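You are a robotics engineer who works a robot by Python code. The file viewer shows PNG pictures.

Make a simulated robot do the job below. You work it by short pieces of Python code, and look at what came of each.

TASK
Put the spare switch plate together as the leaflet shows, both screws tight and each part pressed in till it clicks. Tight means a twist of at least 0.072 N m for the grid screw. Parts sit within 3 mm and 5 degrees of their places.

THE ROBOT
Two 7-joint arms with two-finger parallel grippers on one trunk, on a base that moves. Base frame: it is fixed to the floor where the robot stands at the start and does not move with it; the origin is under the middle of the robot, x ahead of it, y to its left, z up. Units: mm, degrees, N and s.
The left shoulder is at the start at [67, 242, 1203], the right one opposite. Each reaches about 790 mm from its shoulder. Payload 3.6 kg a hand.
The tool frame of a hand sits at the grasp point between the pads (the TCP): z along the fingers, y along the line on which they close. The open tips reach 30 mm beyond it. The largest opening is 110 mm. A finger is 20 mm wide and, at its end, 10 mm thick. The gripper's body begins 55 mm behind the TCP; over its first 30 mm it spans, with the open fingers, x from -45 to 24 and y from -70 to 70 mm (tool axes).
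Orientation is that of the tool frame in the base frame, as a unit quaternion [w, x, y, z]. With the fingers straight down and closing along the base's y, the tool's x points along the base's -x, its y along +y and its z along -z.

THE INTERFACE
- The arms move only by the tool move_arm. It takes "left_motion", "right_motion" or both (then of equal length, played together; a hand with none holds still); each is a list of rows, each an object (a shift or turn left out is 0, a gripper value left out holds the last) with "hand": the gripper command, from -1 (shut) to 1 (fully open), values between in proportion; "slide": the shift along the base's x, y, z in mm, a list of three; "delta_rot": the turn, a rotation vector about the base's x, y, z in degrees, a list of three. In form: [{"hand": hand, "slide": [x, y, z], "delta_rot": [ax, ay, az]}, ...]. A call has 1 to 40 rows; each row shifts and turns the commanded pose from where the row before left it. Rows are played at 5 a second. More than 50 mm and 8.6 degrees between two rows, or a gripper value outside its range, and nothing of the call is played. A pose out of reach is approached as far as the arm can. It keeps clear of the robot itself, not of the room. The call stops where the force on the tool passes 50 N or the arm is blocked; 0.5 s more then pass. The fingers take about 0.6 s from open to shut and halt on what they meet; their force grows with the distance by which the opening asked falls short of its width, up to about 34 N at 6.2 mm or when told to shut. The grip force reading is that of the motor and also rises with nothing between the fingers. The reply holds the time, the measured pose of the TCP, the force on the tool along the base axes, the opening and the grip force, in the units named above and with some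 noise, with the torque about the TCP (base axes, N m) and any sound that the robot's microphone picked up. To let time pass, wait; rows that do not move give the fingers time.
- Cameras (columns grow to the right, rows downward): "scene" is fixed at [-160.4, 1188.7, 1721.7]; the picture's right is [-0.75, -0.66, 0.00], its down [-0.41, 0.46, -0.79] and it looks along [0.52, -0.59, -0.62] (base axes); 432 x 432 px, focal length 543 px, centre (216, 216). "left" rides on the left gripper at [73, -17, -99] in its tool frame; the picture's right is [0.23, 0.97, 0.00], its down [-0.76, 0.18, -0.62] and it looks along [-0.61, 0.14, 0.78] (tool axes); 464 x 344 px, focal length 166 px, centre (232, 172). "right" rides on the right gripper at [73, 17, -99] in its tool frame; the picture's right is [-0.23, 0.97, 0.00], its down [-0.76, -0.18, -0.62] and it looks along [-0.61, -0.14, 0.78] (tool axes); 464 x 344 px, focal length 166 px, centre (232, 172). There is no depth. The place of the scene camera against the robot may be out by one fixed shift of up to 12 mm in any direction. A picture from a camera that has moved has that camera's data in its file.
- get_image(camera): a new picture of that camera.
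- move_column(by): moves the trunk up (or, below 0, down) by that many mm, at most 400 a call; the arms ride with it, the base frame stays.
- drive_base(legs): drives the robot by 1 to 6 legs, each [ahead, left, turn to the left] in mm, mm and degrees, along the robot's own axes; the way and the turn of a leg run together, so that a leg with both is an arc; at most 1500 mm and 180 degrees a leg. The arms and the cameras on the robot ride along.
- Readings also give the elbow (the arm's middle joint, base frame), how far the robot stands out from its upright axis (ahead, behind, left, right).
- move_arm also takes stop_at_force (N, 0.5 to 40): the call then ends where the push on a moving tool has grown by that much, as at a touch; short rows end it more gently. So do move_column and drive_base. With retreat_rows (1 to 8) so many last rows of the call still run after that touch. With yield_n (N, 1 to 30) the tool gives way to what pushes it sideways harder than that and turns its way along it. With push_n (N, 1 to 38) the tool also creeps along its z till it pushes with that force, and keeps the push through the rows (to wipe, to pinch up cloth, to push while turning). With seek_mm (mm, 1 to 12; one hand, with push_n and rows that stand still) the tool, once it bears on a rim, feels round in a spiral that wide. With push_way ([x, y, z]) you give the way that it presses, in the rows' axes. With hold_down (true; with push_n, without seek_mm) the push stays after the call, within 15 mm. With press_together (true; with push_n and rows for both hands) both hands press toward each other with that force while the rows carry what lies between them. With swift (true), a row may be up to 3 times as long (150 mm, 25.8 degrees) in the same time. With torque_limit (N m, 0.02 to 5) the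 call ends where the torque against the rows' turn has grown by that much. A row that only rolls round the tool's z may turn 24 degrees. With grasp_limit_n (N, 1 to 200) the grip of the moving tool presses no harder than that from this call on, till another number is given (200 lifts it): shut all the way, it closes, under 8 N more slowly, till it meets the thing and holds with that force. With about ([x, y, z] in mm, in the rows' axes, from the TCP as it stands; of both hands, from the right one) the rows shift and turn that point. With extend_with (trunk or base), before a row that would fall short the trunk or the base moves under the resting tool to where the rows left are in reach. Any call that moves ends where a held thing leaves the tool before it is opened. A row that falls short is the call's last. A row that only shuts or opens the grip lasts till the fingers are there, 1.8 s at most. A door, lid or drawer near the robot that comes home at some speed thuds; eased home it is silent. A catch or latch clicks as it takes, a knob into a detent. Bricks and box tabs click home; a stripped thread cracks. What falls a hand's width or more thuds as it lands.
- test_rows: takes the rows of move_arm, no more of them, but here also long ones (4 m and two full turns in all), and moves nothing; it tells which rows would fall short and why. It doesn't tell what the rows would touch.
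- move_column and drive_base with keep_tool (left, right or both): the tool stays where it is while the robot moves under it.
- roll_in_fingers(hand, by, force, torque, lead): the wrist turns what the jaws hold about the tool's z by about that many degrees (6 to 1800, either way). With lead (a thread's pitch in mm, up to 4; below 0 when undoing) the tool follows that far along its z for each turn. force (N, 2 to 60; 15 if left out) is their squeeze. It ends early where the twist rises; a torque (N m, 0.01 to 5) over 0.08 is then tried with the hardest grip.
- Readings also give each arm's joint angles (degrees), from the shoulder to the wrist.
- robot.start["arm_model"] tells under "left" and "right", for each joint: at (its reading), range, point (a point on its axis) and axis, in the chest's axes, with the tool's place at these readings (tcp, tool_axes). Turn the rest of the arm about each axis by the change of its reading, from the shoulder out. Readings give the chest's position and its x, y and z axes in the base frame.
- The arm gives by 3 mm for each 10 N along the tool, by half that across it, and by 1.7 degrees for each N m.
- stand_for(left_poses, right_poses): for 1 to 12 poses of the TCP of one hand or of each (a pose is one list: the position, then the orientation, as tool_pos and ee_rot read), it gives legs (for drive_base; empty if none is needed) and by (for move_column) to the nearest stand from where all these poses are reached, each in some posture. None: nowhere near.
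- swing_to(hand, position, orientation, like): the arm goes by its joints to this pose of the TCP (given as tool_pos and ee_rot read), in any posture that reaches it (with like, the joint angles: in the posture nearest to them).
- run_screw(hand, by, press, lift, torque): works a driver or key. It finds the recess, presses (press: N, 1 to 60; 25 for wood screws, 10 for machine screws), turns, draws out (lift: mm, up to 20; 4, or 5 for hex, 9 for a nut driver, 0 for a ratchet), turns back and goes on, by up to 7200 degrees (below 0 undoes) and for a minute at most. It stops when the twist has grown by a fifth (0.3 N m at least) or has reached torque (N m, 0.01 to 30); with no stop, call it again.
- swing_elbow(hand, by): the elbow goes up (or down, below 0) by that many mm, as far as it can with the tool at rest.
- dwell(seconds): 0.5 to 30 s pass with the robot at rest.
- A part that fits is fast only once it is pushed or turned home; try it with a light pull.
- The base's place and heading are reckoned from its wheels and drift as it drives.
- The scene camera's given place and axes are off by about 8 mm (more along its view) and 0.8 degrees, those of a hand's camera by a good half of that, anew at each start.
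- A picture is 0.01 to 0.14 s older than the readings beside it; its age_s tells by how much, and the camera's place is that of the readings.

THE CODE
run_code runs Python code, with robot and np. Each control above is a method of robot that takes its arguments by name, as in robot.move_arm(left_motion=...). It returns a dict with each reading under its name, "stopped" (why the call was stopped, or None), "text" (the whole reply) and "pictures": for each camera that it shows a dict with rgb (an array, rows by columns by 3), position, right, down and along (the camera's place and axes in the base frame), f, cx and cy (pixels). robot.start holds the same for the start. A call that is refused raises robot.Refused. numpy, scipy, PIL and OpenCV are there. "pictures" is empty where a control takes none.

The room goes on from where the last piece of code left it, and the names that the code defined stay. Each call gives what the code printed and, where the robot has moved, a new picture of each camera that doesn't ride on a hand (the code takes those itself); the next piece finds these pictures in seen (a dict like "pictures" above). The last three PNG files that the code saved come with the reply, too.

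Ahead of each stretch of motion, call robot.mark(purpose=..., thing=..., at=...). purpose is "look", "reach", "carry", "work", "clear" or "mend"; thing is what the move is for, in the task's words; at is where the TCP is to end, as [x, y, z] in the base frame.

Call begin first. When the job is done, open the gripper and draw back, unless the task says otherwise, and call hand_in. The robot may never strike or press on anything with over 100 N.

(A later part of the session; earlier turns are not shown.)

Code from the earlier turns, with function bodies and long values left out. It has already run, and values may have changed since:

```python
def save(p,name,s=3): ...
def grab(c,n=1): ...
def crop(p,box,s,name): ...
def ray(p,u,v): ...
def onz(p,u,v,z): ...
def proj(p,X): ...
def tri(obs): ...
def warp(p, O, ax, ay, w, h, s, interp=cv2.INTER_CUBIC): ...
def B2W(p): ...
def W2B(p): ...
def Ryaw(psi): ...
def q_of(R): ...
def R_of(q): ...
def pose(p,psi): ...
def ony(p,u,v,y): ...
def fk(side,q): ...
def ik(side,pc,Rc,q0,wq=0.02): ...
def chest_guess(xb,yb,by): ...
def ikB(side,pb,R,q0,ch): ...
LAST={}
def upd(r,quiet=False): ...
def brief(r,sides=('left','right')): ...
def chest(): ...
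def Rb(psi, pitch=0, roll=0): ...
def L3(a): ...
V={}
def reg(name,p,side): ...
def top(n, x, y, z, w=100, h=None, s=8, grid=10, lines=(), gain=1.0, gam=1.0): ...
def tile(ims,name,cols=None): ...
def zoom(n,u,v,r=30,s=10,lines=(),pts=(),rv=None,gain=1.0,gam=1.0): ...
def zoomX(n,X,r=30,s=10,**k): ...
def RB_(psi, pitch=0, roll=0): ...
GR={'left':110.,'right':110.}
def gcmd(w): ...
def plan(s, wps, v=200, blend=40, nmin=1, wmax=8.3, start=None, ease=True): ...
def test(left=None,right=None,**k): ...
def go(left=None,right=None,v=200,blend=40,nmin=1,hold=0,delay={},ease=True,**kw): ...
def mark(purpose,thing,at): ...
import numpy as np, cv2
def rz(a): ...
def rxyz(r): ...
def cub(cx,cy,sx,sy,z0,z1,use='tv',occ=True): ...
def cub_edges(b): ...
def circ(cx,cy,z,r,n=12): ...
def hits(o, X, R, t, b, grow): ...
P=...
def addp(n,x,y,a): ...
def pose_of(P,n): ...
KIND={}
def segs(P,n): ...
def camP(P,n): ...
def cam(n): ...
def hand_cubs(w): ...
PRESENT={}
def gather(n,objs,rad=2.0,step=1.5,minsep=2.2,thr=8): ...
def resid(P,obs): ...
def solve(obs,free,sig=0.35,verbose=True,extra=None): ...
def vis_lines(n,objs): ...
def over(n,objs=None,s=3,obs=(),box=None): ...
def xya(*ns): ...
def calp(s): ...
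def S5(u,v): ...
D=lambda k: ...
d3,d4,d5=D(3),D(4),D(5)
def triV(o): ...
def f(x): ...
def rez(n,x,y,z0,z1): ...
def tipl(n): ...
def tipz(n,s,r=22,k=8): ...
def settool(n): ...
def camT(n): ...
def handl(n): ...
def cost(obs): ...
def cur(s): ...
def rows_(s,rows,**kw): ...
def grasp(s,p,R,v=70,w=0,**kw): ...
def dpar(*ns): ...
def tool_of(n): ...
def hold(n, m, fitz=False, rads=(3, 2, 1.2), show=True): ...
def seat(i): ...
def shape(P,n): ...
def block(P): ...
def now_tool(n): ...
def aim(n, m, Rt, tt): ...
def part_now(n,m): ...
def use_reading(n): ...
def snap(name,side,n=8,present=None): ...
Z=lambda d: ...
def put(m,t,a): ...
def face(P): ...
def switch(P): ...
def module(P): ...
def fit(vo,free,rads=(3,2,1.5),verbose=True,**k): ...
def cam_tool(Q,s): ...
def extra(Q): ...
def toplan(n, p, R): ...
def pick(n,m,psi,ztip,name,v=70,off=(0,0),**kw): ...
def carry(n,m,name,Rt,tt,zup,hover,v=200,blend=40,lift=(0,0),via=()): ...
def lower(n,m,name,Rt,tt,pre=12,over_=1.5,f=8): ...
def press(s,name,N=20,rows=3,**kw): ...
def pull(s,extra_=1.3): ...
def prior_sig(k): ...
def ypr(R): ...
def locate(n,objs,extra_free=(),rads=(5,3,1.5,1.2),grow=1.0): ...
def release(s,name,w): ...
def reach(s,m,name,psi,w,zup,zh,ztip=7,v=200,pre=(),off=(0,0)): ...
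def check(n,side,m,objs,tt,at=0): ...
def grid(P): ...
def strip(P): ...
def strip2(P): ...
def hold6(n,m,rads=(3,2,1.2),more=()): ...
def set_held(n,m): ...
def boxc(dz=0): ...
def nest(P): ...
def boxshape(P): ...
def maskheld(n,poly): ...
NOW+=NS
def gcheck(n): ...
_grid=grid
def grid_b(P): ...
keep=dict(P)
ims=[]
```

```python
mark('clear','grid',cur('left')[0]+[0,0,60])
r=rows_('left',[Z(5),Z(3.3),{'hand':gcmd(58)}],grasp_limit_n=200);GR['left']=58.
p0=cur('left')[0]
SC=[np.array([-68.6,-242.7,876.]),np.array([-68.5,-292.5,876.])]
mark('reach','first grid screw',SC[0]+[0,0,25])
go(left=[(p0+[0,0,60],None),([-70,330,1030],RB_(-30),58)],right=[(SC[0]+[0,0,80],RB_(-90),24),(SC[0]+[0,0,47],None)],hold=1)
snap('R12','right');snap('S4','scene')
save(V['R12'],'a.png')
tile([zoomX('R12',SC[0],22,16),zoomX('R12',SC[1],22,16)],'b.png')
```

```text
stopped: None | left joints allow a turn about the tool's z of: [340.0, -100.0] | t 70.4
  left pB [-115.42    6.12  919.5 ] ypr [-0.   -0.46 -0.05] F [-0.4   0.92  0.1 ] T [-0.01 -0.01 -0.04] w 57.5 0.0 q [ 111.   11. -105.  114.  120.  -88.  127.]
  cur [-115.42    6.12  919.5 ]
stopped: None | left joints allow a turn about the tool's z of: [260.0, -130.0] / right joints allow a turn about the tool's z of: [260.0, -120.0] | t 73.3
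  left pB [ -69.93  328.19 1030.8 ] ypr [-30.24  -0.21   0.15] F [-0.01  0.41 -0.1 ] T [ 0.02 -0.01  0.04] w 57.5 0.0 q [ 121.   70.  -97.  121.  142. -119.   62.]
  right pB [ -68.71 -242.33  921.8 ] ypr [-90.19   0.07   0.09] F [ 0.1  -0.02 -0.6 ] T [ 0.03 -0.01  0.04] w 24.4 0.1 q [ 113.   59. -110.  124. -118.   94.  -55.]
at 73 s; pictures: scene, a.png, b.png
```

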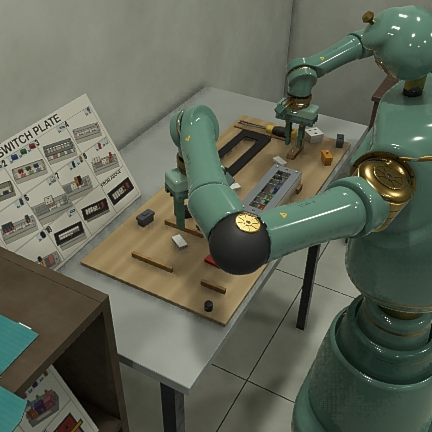

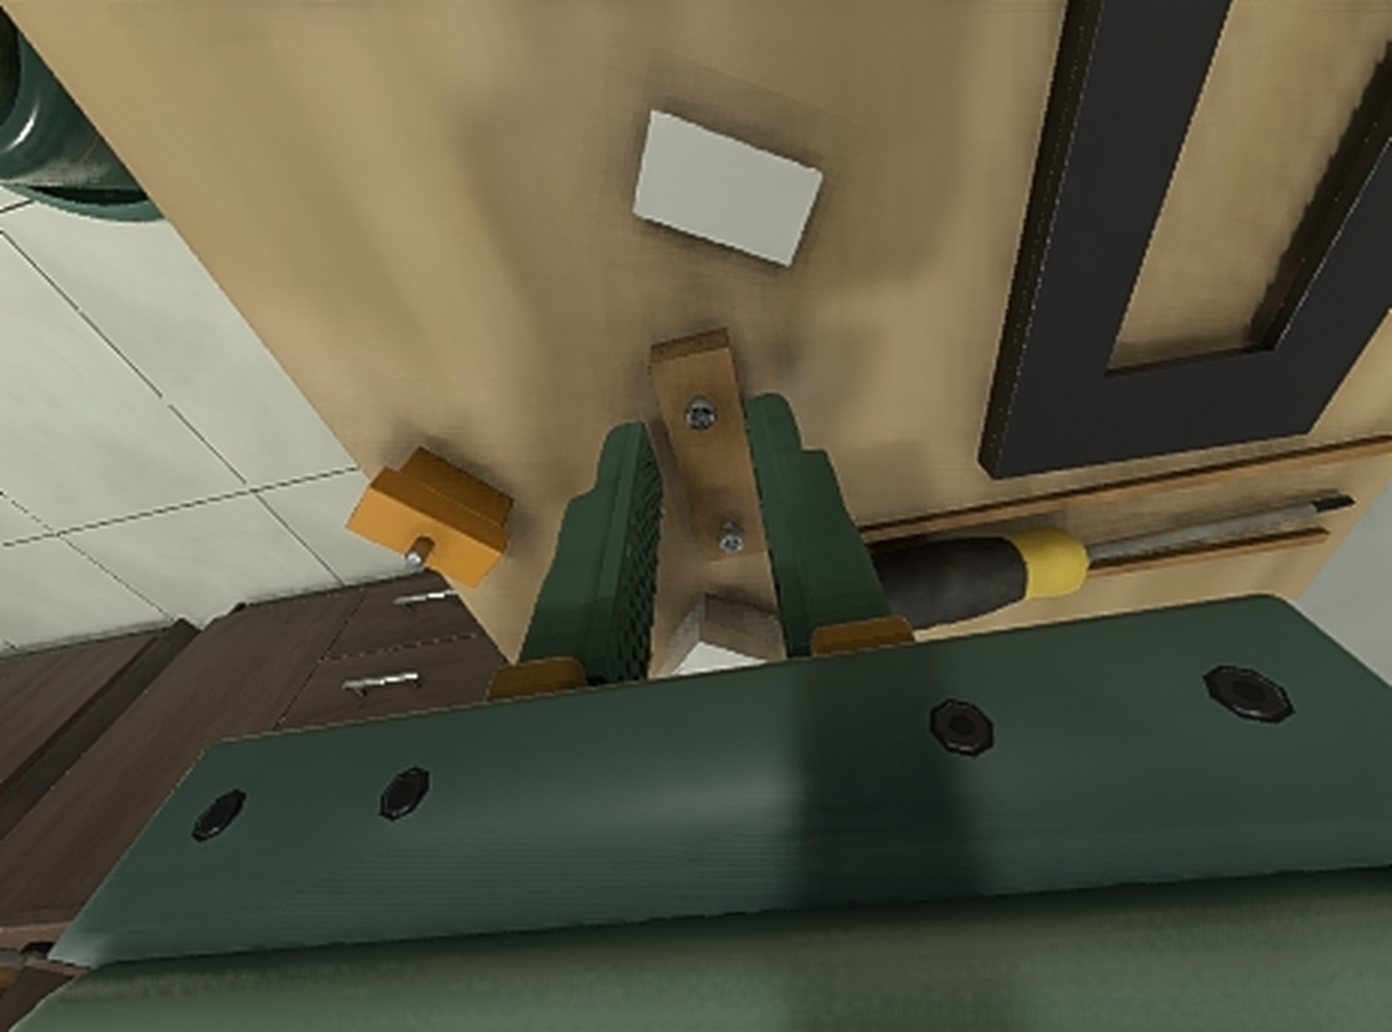

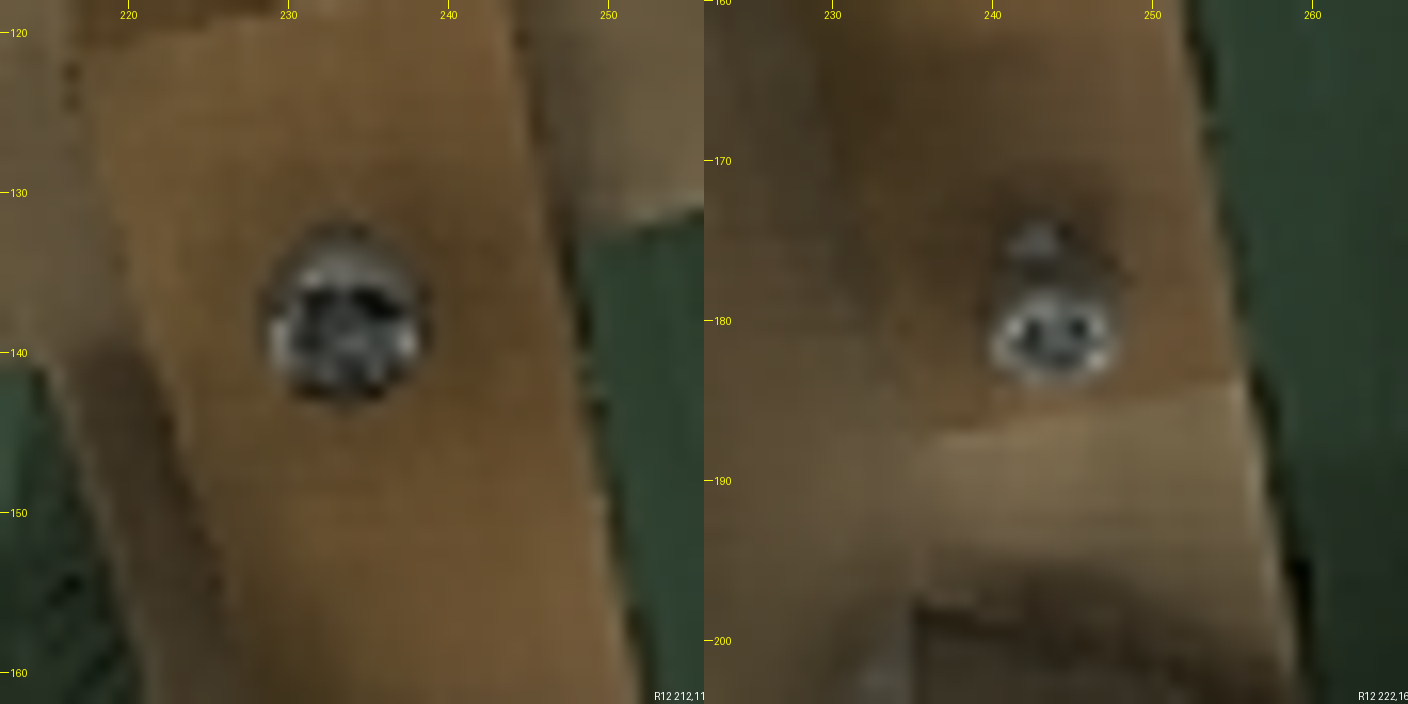

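```python
def holder(P): return [cub(0,0,P['hoW'],P['hoL'],0,P['hoH'],'tv')],[]
KIND['ho']=holder;P.update(hoW=22.,hoL=80.,hoH=14.);addp('ho',-68.5,-267.5,0);NOW.append('ho')
HV=['R11','R12','R1','R2','S4','L17']
for n in HV:PRESENT[n]=PRESENT[n]+['ho']
o=locate('R12',['rk3','dim','face','board'])
o=fit({n:['ho'] for n in HV},xya('ho')+['hoW','hoL','hoH'],rads=(3,2,1.2))
o=fit({'R12':['rk3','dim','face','board','ho'],'R11':['dim','face','board','ho','swD'],'R1':['ho','dim','face','rk3'],'R2':['ho','dim','rk3','face']},xya('ho','dim','face')+['hoW','hoL','hoH']+dpar('R11','R12'),rads=(1.2,))
print(tool_of('R12')[0],V['R12']['rp'])
print(triV(dict(R11=(240.3,47.5),R12=(233.5,139.2),R2=(119.8,234.3))))
print(triV(dict(R11=(248,97.2),R12=(244,181.2),R1=(118.6,148.3))))
def cyl(c,r,z0,z1,n=16):
    return circ(c[0],c[1],z0,r,n)+circ(c[0],c[1],z1,r,n)
zt=P['zb']+P['hoH'];print(zt,onz(cam('R2'),122.5,230.3,zt),onz(cam('R12'),243,175.5,zt))
```

```text
R12 fitted TCP [ -68.76 -242.84  921.92] - reading [-0.05 -0.51  0.12] ypr [-90.12  -0.16   0.02] reading [-90.19   0.07   0.09] n 423 med 0.16
ho.x=-68.44(0.09) ho.y=-268.17(0.19) ho.a=0.32(0.17) hoW=23.93(0.15) hoL=80.50(0.32) hoH=16.22(0.21)
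  med|r| {'R11': (130, 0.2), 'R12': (82, 0.16), 'R1': (52, 0.15), 'R2': (3, 0.16), 'S4': (35, 0.17), 'L17': (49, 0.09)}
ho.x=-68.50(0.13) ho.y=-267.96(0.28) ho.a=0.33(0.22) dim.x=-167.82(0.15) dim.y=-264.15(0.16) dim.a=36.87(0.32) face.x=79.05(0.12) face.y=-171.83(0.10) face.a=-2.55(0.08) hoW=23.92(0.17) hoL=80.38(0.39) hoH=16.43(0.43)
  med|r| {'R12': (507, 0.13), 'R11': (404, 0.13), 'R1': (305, 0.16), 'R2': (210, 0.2)}
[ -68.73 -242.9   922.  ] [ -68.71 -242.33  921.8 ]
(array([ -68.66, -242.39,  875.74]), [array([-0.27,  0.13]), array([-0.  , -0.26]), array([0.14, 0.13])])
(array([ -68.89, -292.88,  875.01]), [array([-0.09,  0.14]), array([-0.12, -0.26]), array([-0.01,  0.11])])
866.4286957145472 [ -69.33 -245.22  866.43] [ -69.24 -292.48  866.43]
at 73 s; pictures: none, as the robot has not moved
```

```python
SC=[np.array([-68.6,-242.8,875.5]),np.array([-68.7,-292.8,875.5])]
p,R=toplan('R12',SC[0]+[0,0,25.3],RB_(-90))
mark('reach','first grid screw',p)
grasp('right',p,R,v=40,grasp_limit_n=20)
snap('R13','right');locate('R13',['rk3','dim','face','board','ho'])
tp,tR=tool_of('R13');print('head in tool',tR.T@(SC[0]-tp))
zoomX('R13',SC[0],25,16,lines=cyl(SC[0],4,872.5,875.5)).save('a.png')
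```

```text
stopped: None | right joints allow a turn about the tool's z of: [260.0, -120.0] | t 75.5
  right pB [ -68.18 -243.59  899.7 ] ypr [-89.7   -0.07  -0.09] F [ 1.62 -1.4  -0.5 ] T [-0.01 -0.1   0.03] w 8.1 24.5 q [ 110.   58. -110.  123. -120.   92.  -54.]
  cur [ -68.18 -243.59  899.7 ]
  R13 fitted TCP [ -68.72 -243.07  900.05] - reading [-0.54  0.52  0.35] ypr [-89.63   0.08   0.  ] reading [-89.7   -0.07  -0.09] n 459 med 0.12
head in tool [ 0.23  0.12 24.55]
at 76 s; pictures: scene, a.png
```

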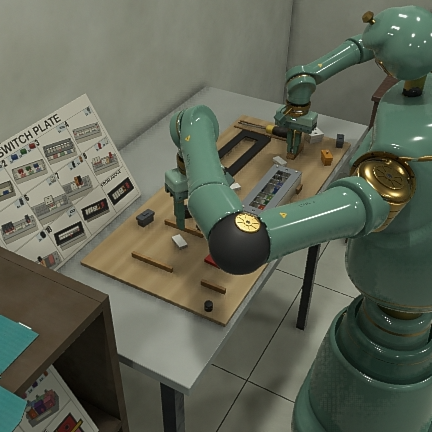

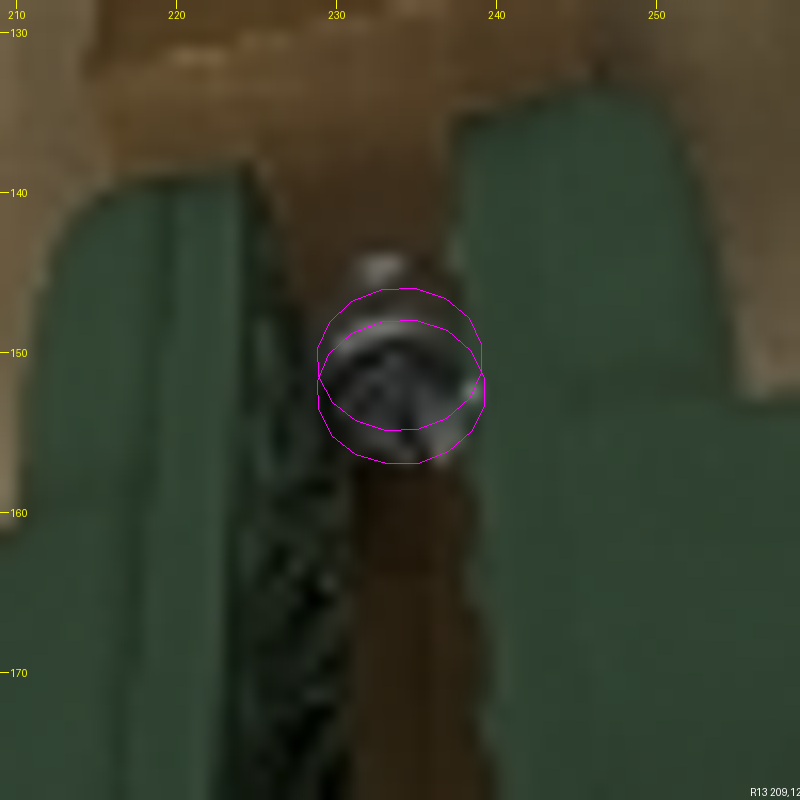

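```python
def gpt(x,y,z=0):
    R,t=pose_of(P,'grid');return t+rz(P['grid.a']+180)@np.array([x,y,z],float) if abs(P['grid.a'])>90 else t+rz(P['grid.a'])@np.array([x,y,z],float)
P['grid.a']=(P['grid.a']+90)%180-90;P['grid.rx']=P['grid.ry']=0.;P['grid.z']=49.
HL=gpt(0,105);HR=gpt(0,-105);print(HL,HR)
p0=cur('right')[0]
mark('carry','first grid screw',HL+[0,0,38])
go(right=[(p0+[0,0,75],None),(HL+[0,-10,78],RB_(-90)),(HL+[0,0,57],None)],blend=35,hold=1)
snap('R14','right');o=locate('R14',['grid','rk2','face','st4','swC','swB','board'])
over('R14',['grid'],obs=o).save('a.png')
zoom('R14',233,140,25,16,gam=.8).save('b.png')
```

```text
[-107.65  111.96  899.  ] [-107.71  -98.04  899.  ]
stopped: None | right joints allow a turn about the tool's z of: [220.0, -150.0] | t 78.6
  right pB [-107.    114.64  956.8 ] ypr [-90.03  -0.18   0.14] F [ 0.05 -0.22  0.9 ] T [-0.01  0.01 -0.07] w 8.1 24.2 q [ 109.   -6.  -97.   93. -113.   99.  -22.]
  R14 fitted TCP [-108.08  113.98  957.52] - reading [-1.08 -0.65  0.72] ypr [-90.12   0.12  -0.11] reading [-90.03  -0.18   0.14] n 413 med 0.19
at 79 s; pictures: scene, a.png, b.png
```

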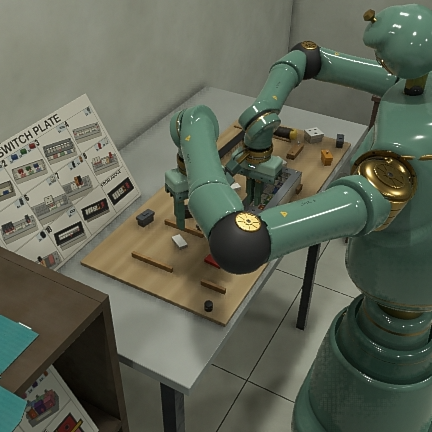

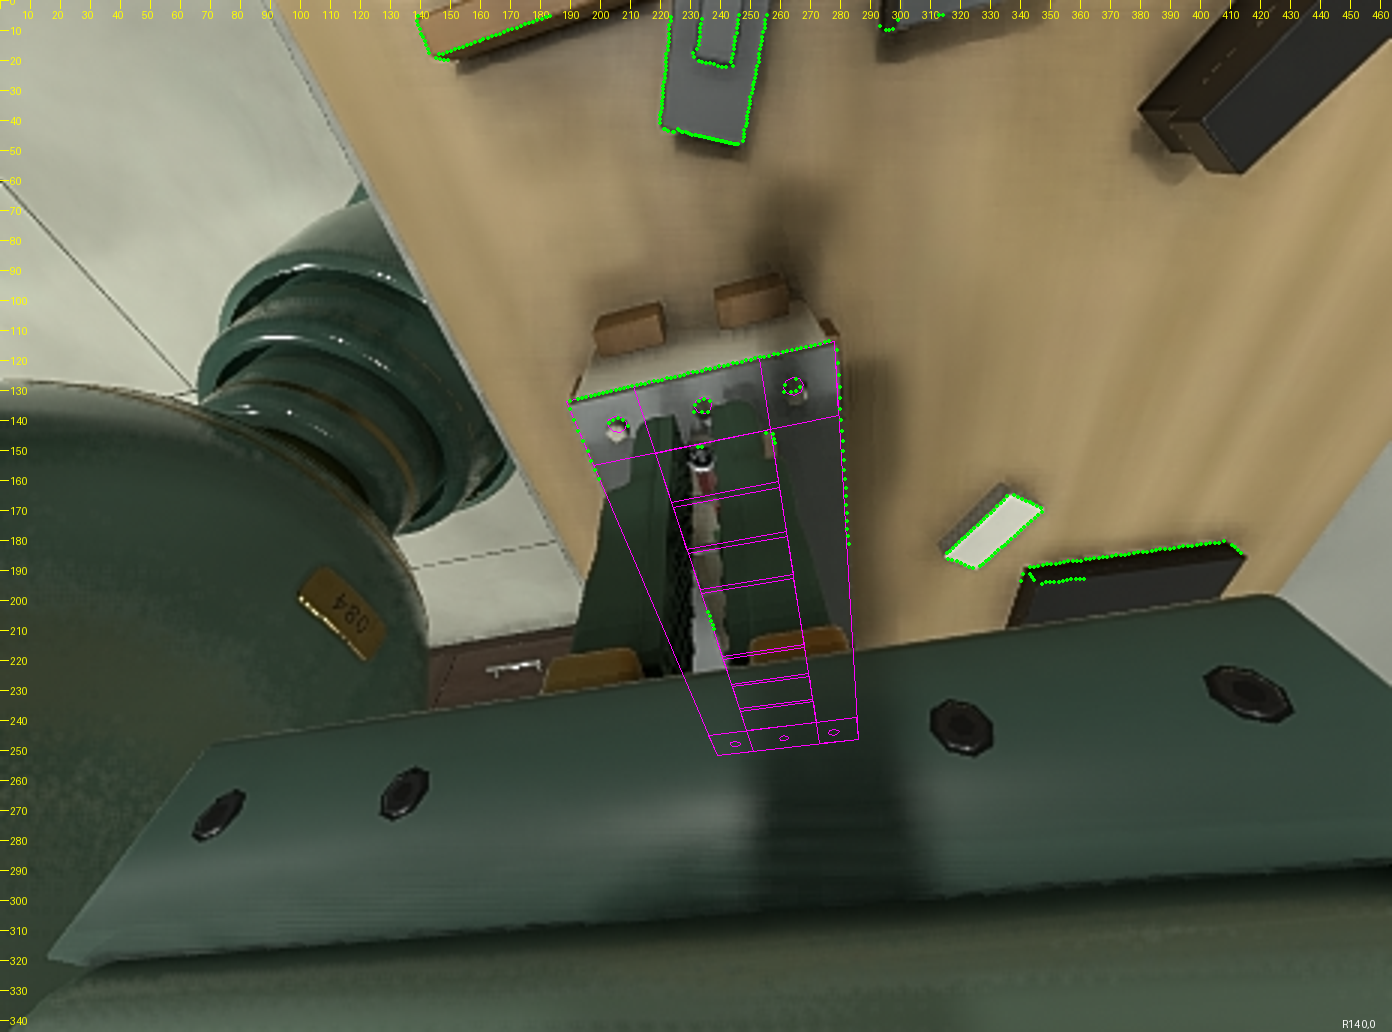

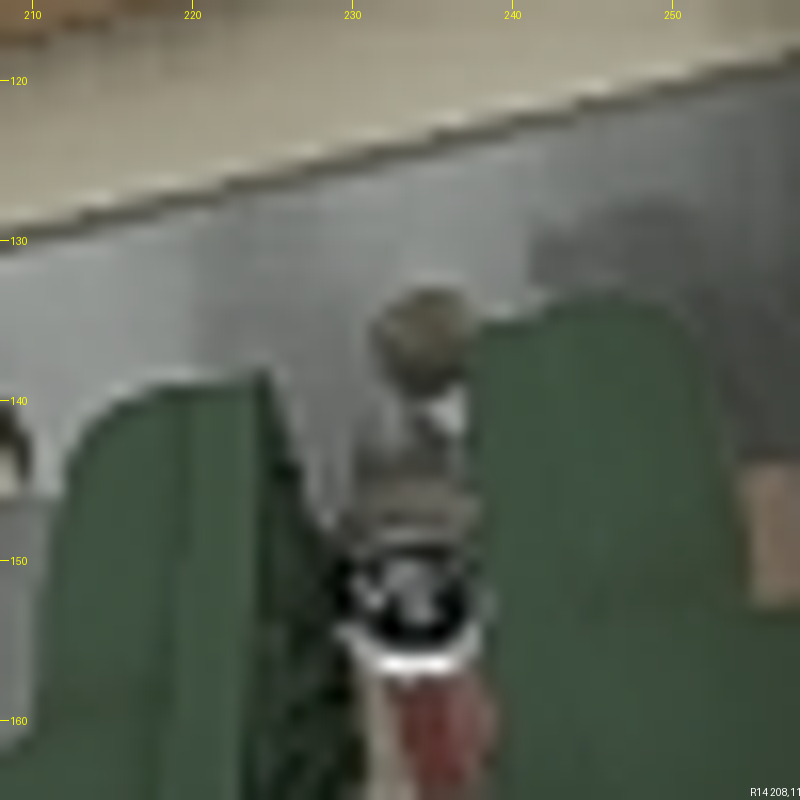

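```python
c=cam_tool(P,'right');d=ray(c,232.7,140.3);tipT=c['position']+d*(2.2-c['position'][0])/d[0];print('tip near edge in tool',tipT)
print('head',onz(c,233.8,152.3,24.8))
o=fit({'R14':['grid']},xya('grid'),rads=(1.5,1.2));HL=gpt(0,105);print(HL,onz(cam('R14'),234.3,136.3,899))
ZT=tipT[2]
sT=np.array([0.2,0.,ZT])
def screw_aim(n,H,h):
    pa,Ra=now_tool(n);pc=cur(V[n]['side'])[0];return pc+(H+[0,0,h])-(pa+Ra@sT)
p=screw_aim('R14',HL,3);print(p-cur('right')[0])
mark('carry','first grid screw',p-[0,0,9])
go(right=[(p+[0,0,5],None),(p,None)],v=35,blend=3,hold=1)
def hcheck(n,which):
    snap(n,'right');o=locate(n,['grid','rk2','face','st4','swC','swB','board','rk3','ho','dim']);o=fit({n:['grid']},xya('grid'),rads=(1.5,1.2))
    H=gpt(0,105*which);tp,tR=tool_of(n);print('tip - hole',tp+tR@sT-H)
    L=cyl(tp+tR@sT,2,0,0,12)[:0]+circ(*(tp+tR@sT),2,12)+circ(*H,2.8,12)
    tile([zoom(n,233,143,22,16,gam=.8),zoom(n,233,143,22,16,gam=.8,lines=L)],'a.png');return H
HL=hcheck('R15',1)
```

```text
tip near edge in tool [ 2.2  -0.31 40.89]
head [ 0.39 -0.04 24.8 ]
grid.x=-107.09(0.26) grid.y=7.10(0.08) grid.a=0.01(0.15)
  med|r| {'R14': (120, 0.09)}
[-107.11  112.1   899.  ] [-108.    110.93  899.  ]
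[  1.05  -2.17 -14.62]
stopped: None | right joints allow a turn about the tool's z of: [220.0, -150.0] | t 79.7
  right pB [-105.7   110.53  943.1 ] ypr [-90.03  -0.18   0.14] F [0.47 1.12 0.4 ] T [-0.02  0.    0.01] w 8.1 24.8 q [ 107.   -5.  -98.   94. -114.   98.  -22.]
  R15 fitted TCP [-106.43  109.68  943.61] - reading [-0.73 -0.86  0.51] ypr [-90.1    0.11  -0.12] reading [-90.03  -0.18   0.14] n 315 med 0.18
grid.x=-106.84(0.30) grid.y=7.21(0.07) grid.a=0.06(0.16)
  med|r| {'R15': (111, 0.09)}
tip - hole [ 0.44 -2.26  3.72]
at 80 s; pictures: scene, a.png
```

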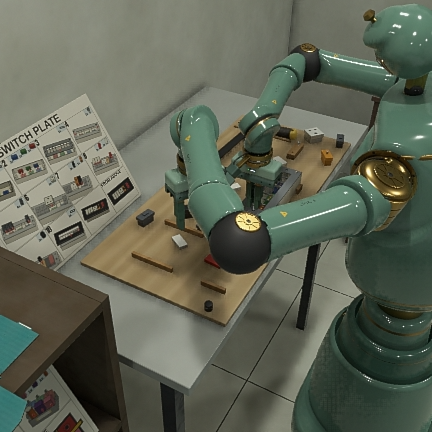

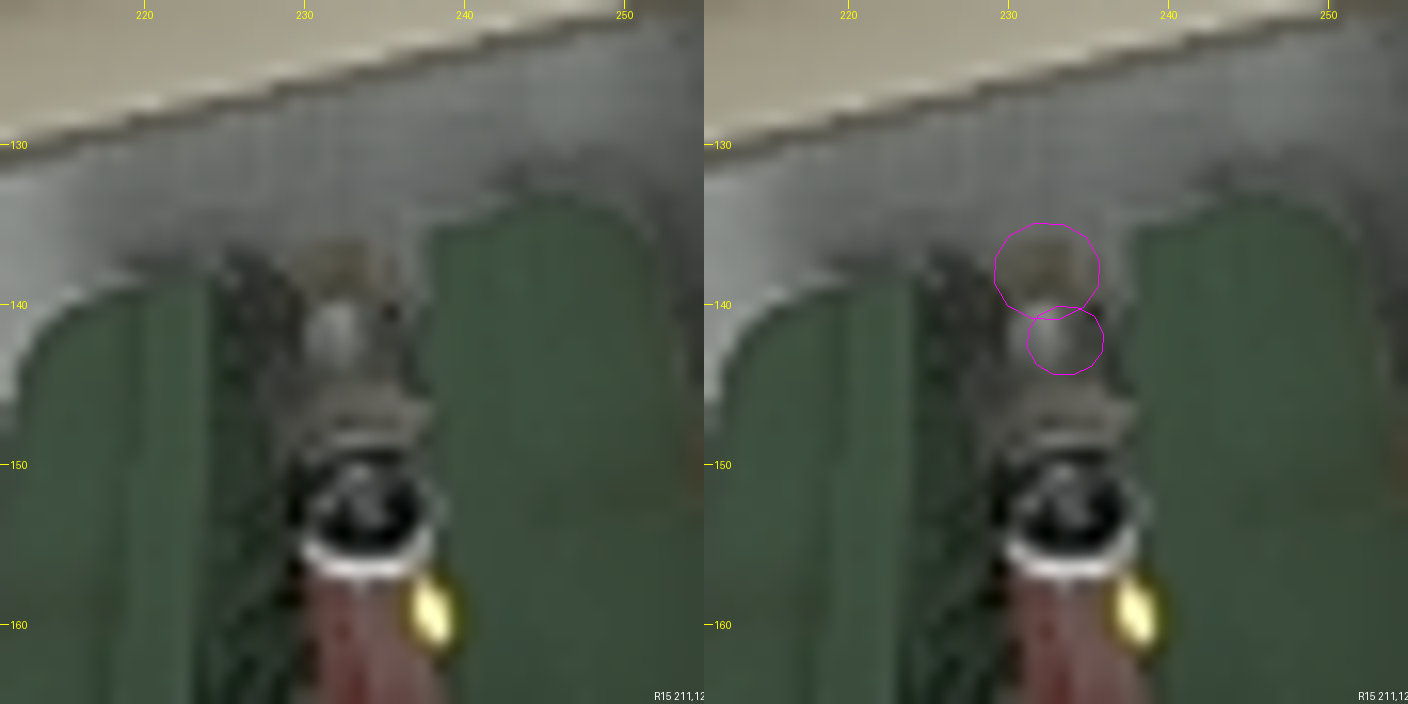

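```python
a=onz(cam('R15'),232.0,135.9,899);print('near edge R15',a,'R14',onz(cam('R14'),234.2,133.0,899),onz(cam('R14'),234.4,139.6,899))
HL=np.array([-107.6,111.1,899.]);sT=np.array([0.25,-0.2,ZT])
p=screw_aim('R15',HL,2);print(p-cur('right')[0])
mark('carry','first grid screw',p-[0,0,9])
r=go(right=[(p,None),(p-[0,0,12],None)],v=10,blend=0.05,stop_at_force=2.5,ease=False)
pa,Ra=now_tool('R15');print('tip - hole',pa+Ra@sT-HL)
snap('R16','right');o=locate('R16',['grid','rk2','face','st4','swC','swB','board'])
tp,tR=tool_of('R16');print('tip - hole',tp+tR@sT-HL,'finger tips over grid',tp[2]-30-899)
zoom('R16',233,143,25,16,gam=.8).save('a.png')
```

```text
near edge R15 [-106.89  114.19  899.  ] R14 [-107.37  114.19  899.  ] [-108.65  107.58  899.  ]
[-0.88  1.1  -1.72]
stopped: stopped in row 8 (right hand): the force on the tool changed by as much as was asked; the commanded pose now lies on the row's line, as far along as the tool got | right joints allow a turn about the tool's z of: [220.0, -150.0] / stopped in row 8 (right hand): the force on the tool changed by as much as was asked; the commanded pose now lies on the row's line, as far along as the tool got | t 82.0
  right pB [-107.44  111.45  930.8 ] ypr [-90.03  -0.16  -0.02] F [-0.76  0.28  2.1 ] T [0.02 0.08 0.  ] w 8.1 24.7 q [ 106.   -5.  -99.   94. -115.   97.  -21.]
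tip - hole [-0.97 -0.16 -8.58]
  R16 fitted TCP [-107.19  110.49  931.99] - reading [ 0.25 -0.96  1.19] ypr [-90.     0.34  -0.21] reading [-90.03  -0.16  -0.02] n 272 med 0.22
tip - hole [ 0.06 -0.11 -7.9 ] finger tips over grid 2.990036975810426
at 82 s; pictures: scene, a.png
```

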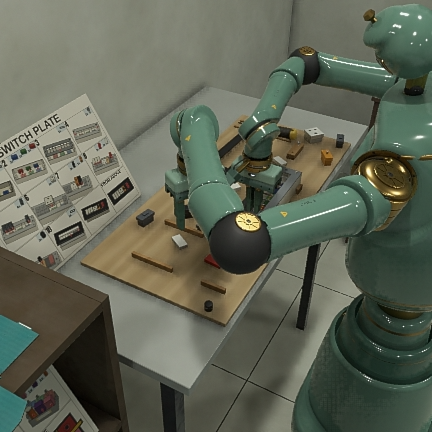

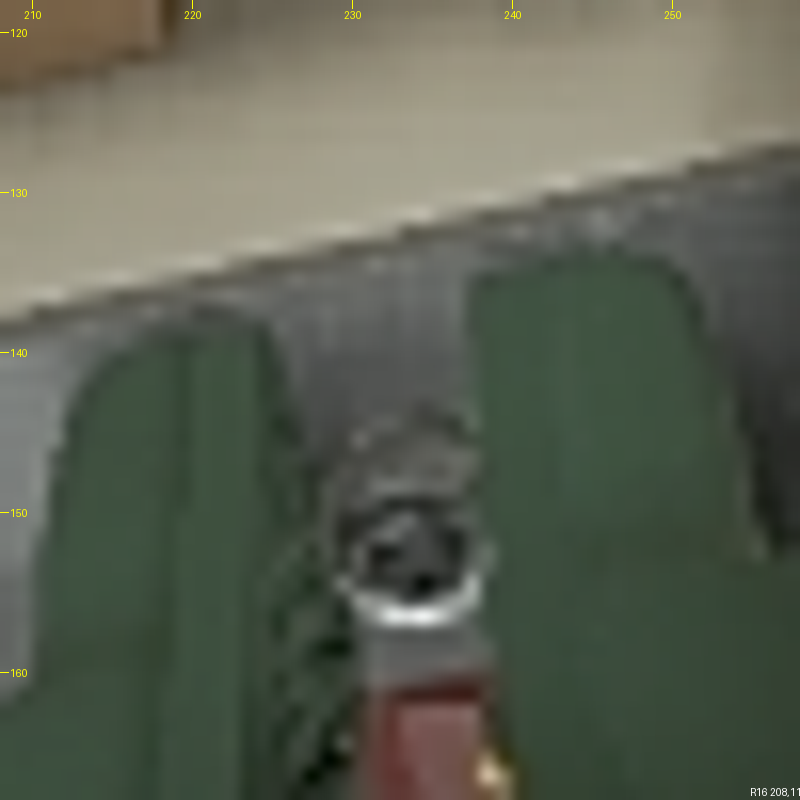

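```python
mark('work','first grid screw',cur('right')[0])
r=robot.roll_in_fingers(hand='right',by=360,force=12,lead=0.7,torque=0.06);upd(r,True);brief(r,('right',));GR['right']=LAST['right_width']
snap('R17','right');o=locate('R17',['grid','rk2','face','st4','swC','swB','board'])
tp,tR=tool_of('R17');print('finger tips over grid',tp[2]-30-899)
tile([zoom('R17',233,148,25,14,gam=.8),zoom('R17',233,148,25,14,gam=.8,lines=cyl(HL,4,904,907))],'a.png')
```

```text
stopped: None | fingers rolled: 360.0 / strokes: 3 | t 98.9
  right pB [-107.72  111.11  931.8 ] ypr [89.56 -0.14 -0.18] F [-0.83  0.4   0.1 ] T [ 0.01  0.02 -0.02] w 15.2 0.0 q [  96.   -4.  -89.   95. -132.  112.  152.]
  R17 fitted TCP [-106.62  112.25  931.23] - reading [ 1.1   1.14 -0.57] ypr [89.7  -0.26  0.18] reading [89.56 -0.14 -0.18] n 547 med 0.26
finger tips over grid 2.229492944013373
at 99 s; pictures: scene, a.png
```

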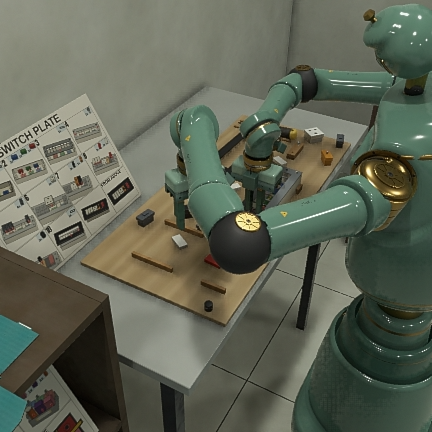

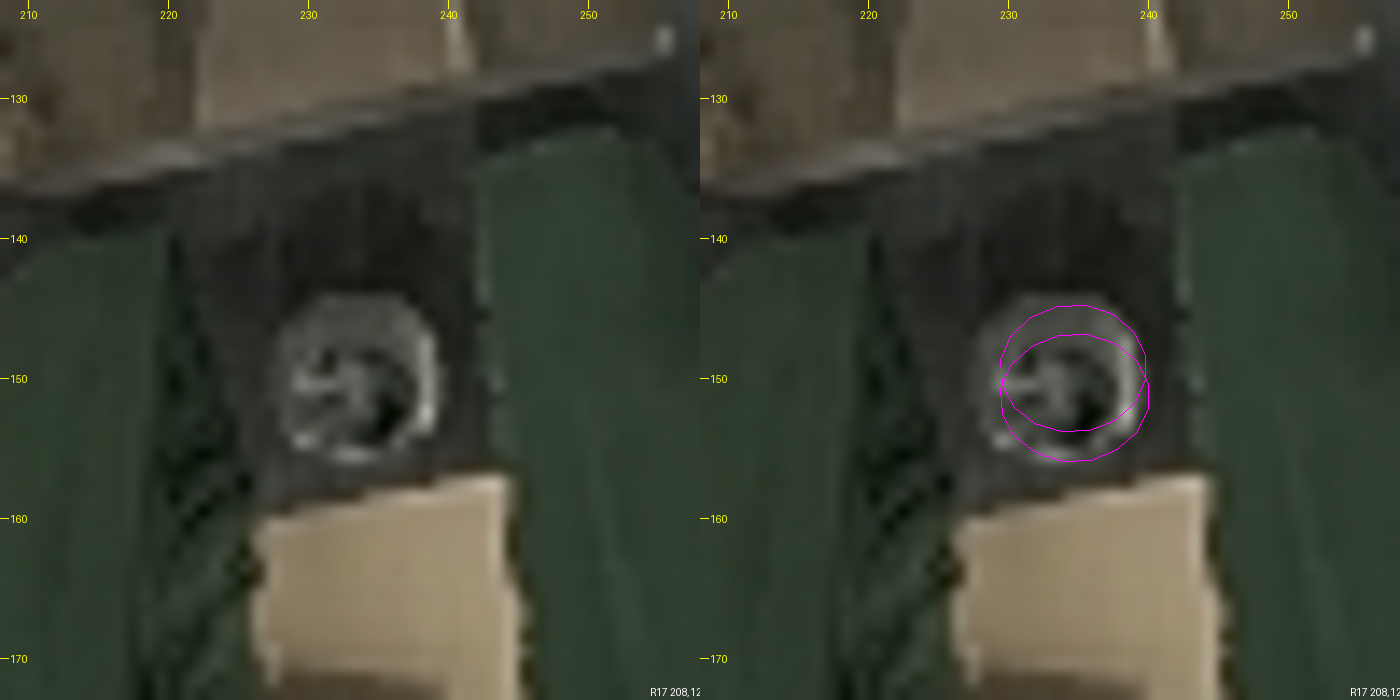

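```python
p0=cur('right')[0]
w=[(p0+[0,0,35],None),(SC[1]+[0,20,95],RB_(-180),24),(SC[1]+[0,0,42],None)]
test(right=w)
mark('reach','second grid screw',SC[1]+[0,0,25])
go(right=w,hold=1,blend=30)
snap('R18','right');o=locate('R18',['rk3','dim','face','board','ho','swD'])
over('R18',['ho','dim','swD'],obs=o).save('a.png')
zoomX('R18',SC[1],22,16,lines=cyl(SC[1],4,872.5,875.5)).save('b.png')
```

```text
[15] every row is in reach
stopped: None | right joints allow a turn about the tool's z of: [150.0, -200.0] | t 102.9
  right pB [ -68.81 -292.62  917.2 ] ypr [-179.55   -0.11   -0.01] F [0.14 0.58 0.5 ] T [-0.02 -0.04  0.01] w 23.1 0.1 q [ 109.   67. -107.  122. -122.   97.   25.]
  R18 fitted TCP [ -69.56 -291.9   917.06] - reading [-0.75  0.71 -0.14] ypr [-179.58   -0.24   -0.01] reading [-179.55   -0.11   -0.01] n 371 med 0.17
at 103 s; pictures: scene, a.png, b.png
```

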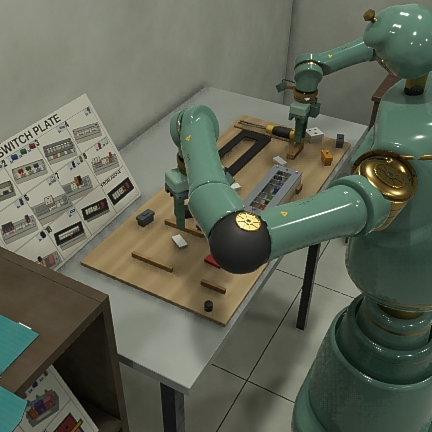

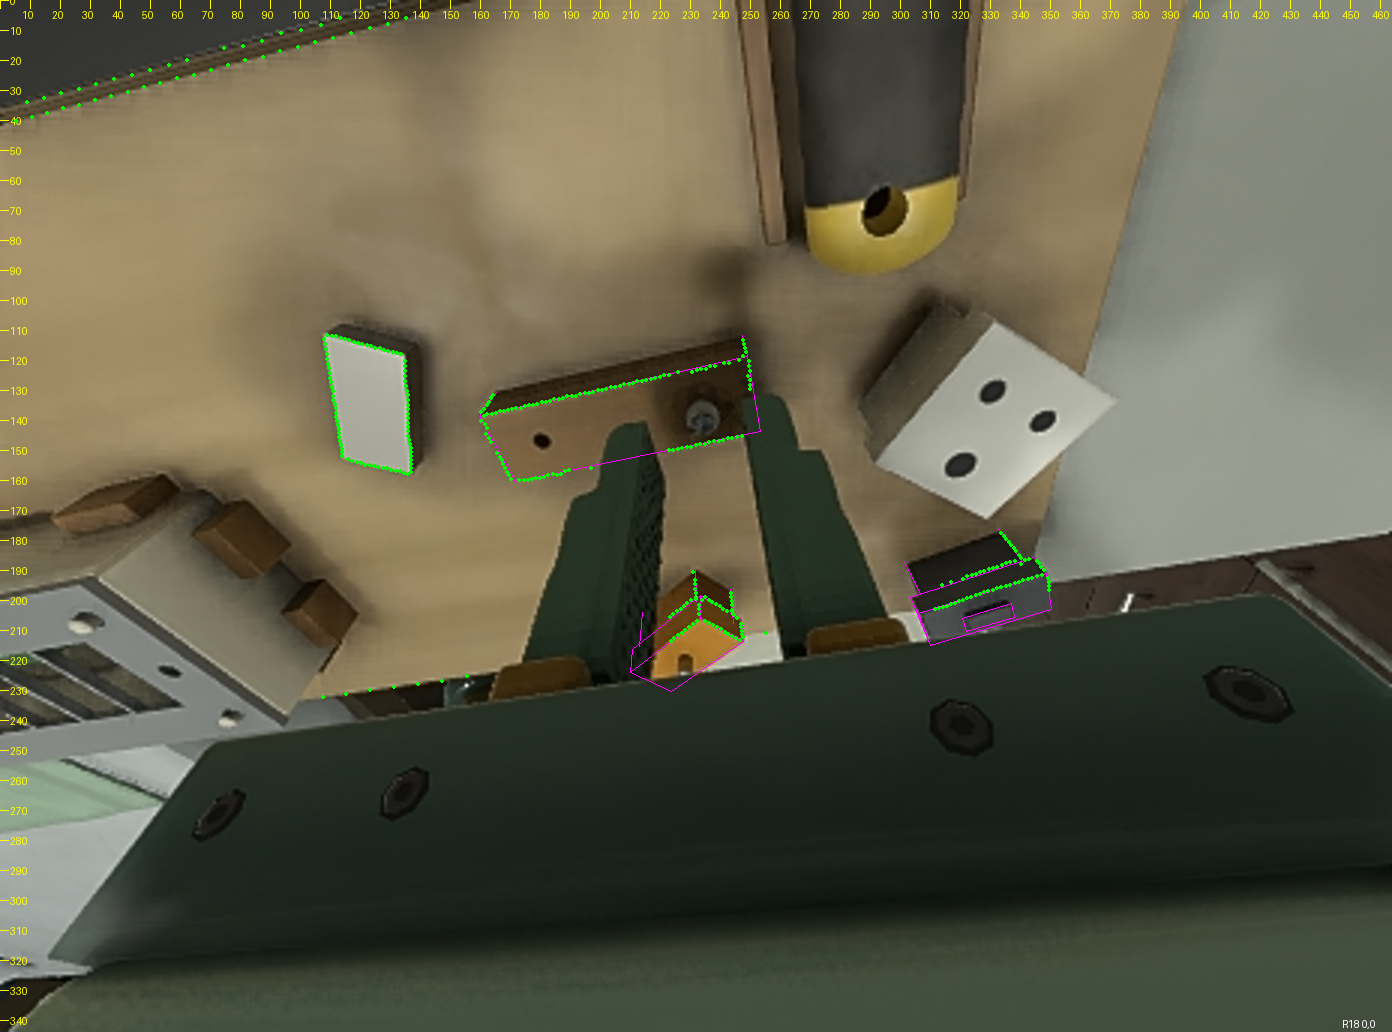

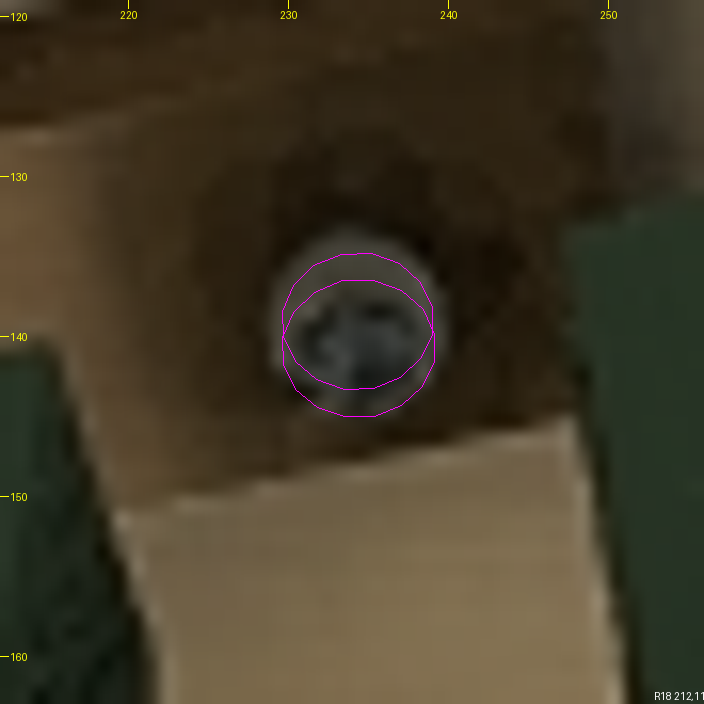

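```python
p,R=toplan('R18',SC[1]+[0.2,0.1,25.0],RB_(-180))
mark('reach','second grid screw',p)
grasp('right',p,R,v=40,grasp_limit_n=20)
snap('R19','right');locate('R19',['rk3','dim','face','board','ho','swD'])
tp,tR=tool_of('R19');hT=tR.T@(SC[1]-tp);print('head in tool',hT)
assert 7<LAST['right_width']<9.5
sT=np.array([hT[0],-0.1,hT[2]+16.3])
HR=np.array([-107.7,-98.4,899.])
p0=cur('right')[0];p=HR+[0,0,5]-RB_(-180).apply(sT)+(p0-tp)
mark('carry','second grid screw',p-[0,0,13])
go(right=[(p0+[0,0,72],None),(p+[0,0,32],RB_(-180)),(p,None)],blend=22,v=160,hold=1)
snap('R20','right');o=locate('R20',['grid','rk2','rk3','ho','dim','board']);o=fit({'R20':['grid']},xya('grid'),rads=(1.5,1.2))
tp,tR=tool_of('R20');print('tip - hole',tp+tR@sT-gpt(0,-105))
over('R20',['grid'],obs=o).save('a.png')
tile([zoom('R20',233,143,22,16,gam=.8),zoom('R20',233,143,22,16,gam=.8,lines=circ(*(tp+tR@sT),2,12)+circ(*gpt(0,-105),2.8,12))],'b.png')
```

```text
stopped: None | right joints allow a turn about the tool's z of: [150.0, -200.0] | t 104.9
  right pB [ -67.24 -292.47  900.9 ] ypr [179.87   0.11   0.01] F [0.19 0.37 0.2 ] T [-0.03 -0.02 -0.02] w 8.3 26.4 q [ 106.   67. -107.  121. -122.   94.   26.]
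  cur [ -67.24 -292.47  900.9 ]
  R19 fitted TCP [ -67.99 -292.73  899.99] - reading [-0.75 -0.26 -0.91] ypr [-179.95    0.05   -0.23] reading [179.87   0.11   0.01] n 270 med 0.15
head in tool [-0.73  0.17 24.48]
stopped: None | right joints allow a turn about the tool's z of: [140.0, -240.0] | t 107.5
  right pB [-105.82  -98.68  944.7 ] ypr [179.87   0.11   0.01] F [0.43 0.52 0.6 ] T [ 0.01 -0.01  0.02] w 8.2 25.7 q [ 108.   35.  -98.  126. -119.  100.   60.]
  R20 fitted TCP [-105.57  -97.43  944.18] - reading [ 0.25  1.25 -0.52] ypr [179.65  -0.44   0.06] reading [179.87   0.11   0.01] n 935 med 0.23
grid.x=-107.00(0.04) grid.y=7.17(0.06) grid.a=-0.30(0.04)
  med|r| {'R20': (572, 0.19)}
tip - hole [0.92 0.46 4.4 ]
at 108 s; pictures: scene, a.png, b.png
```

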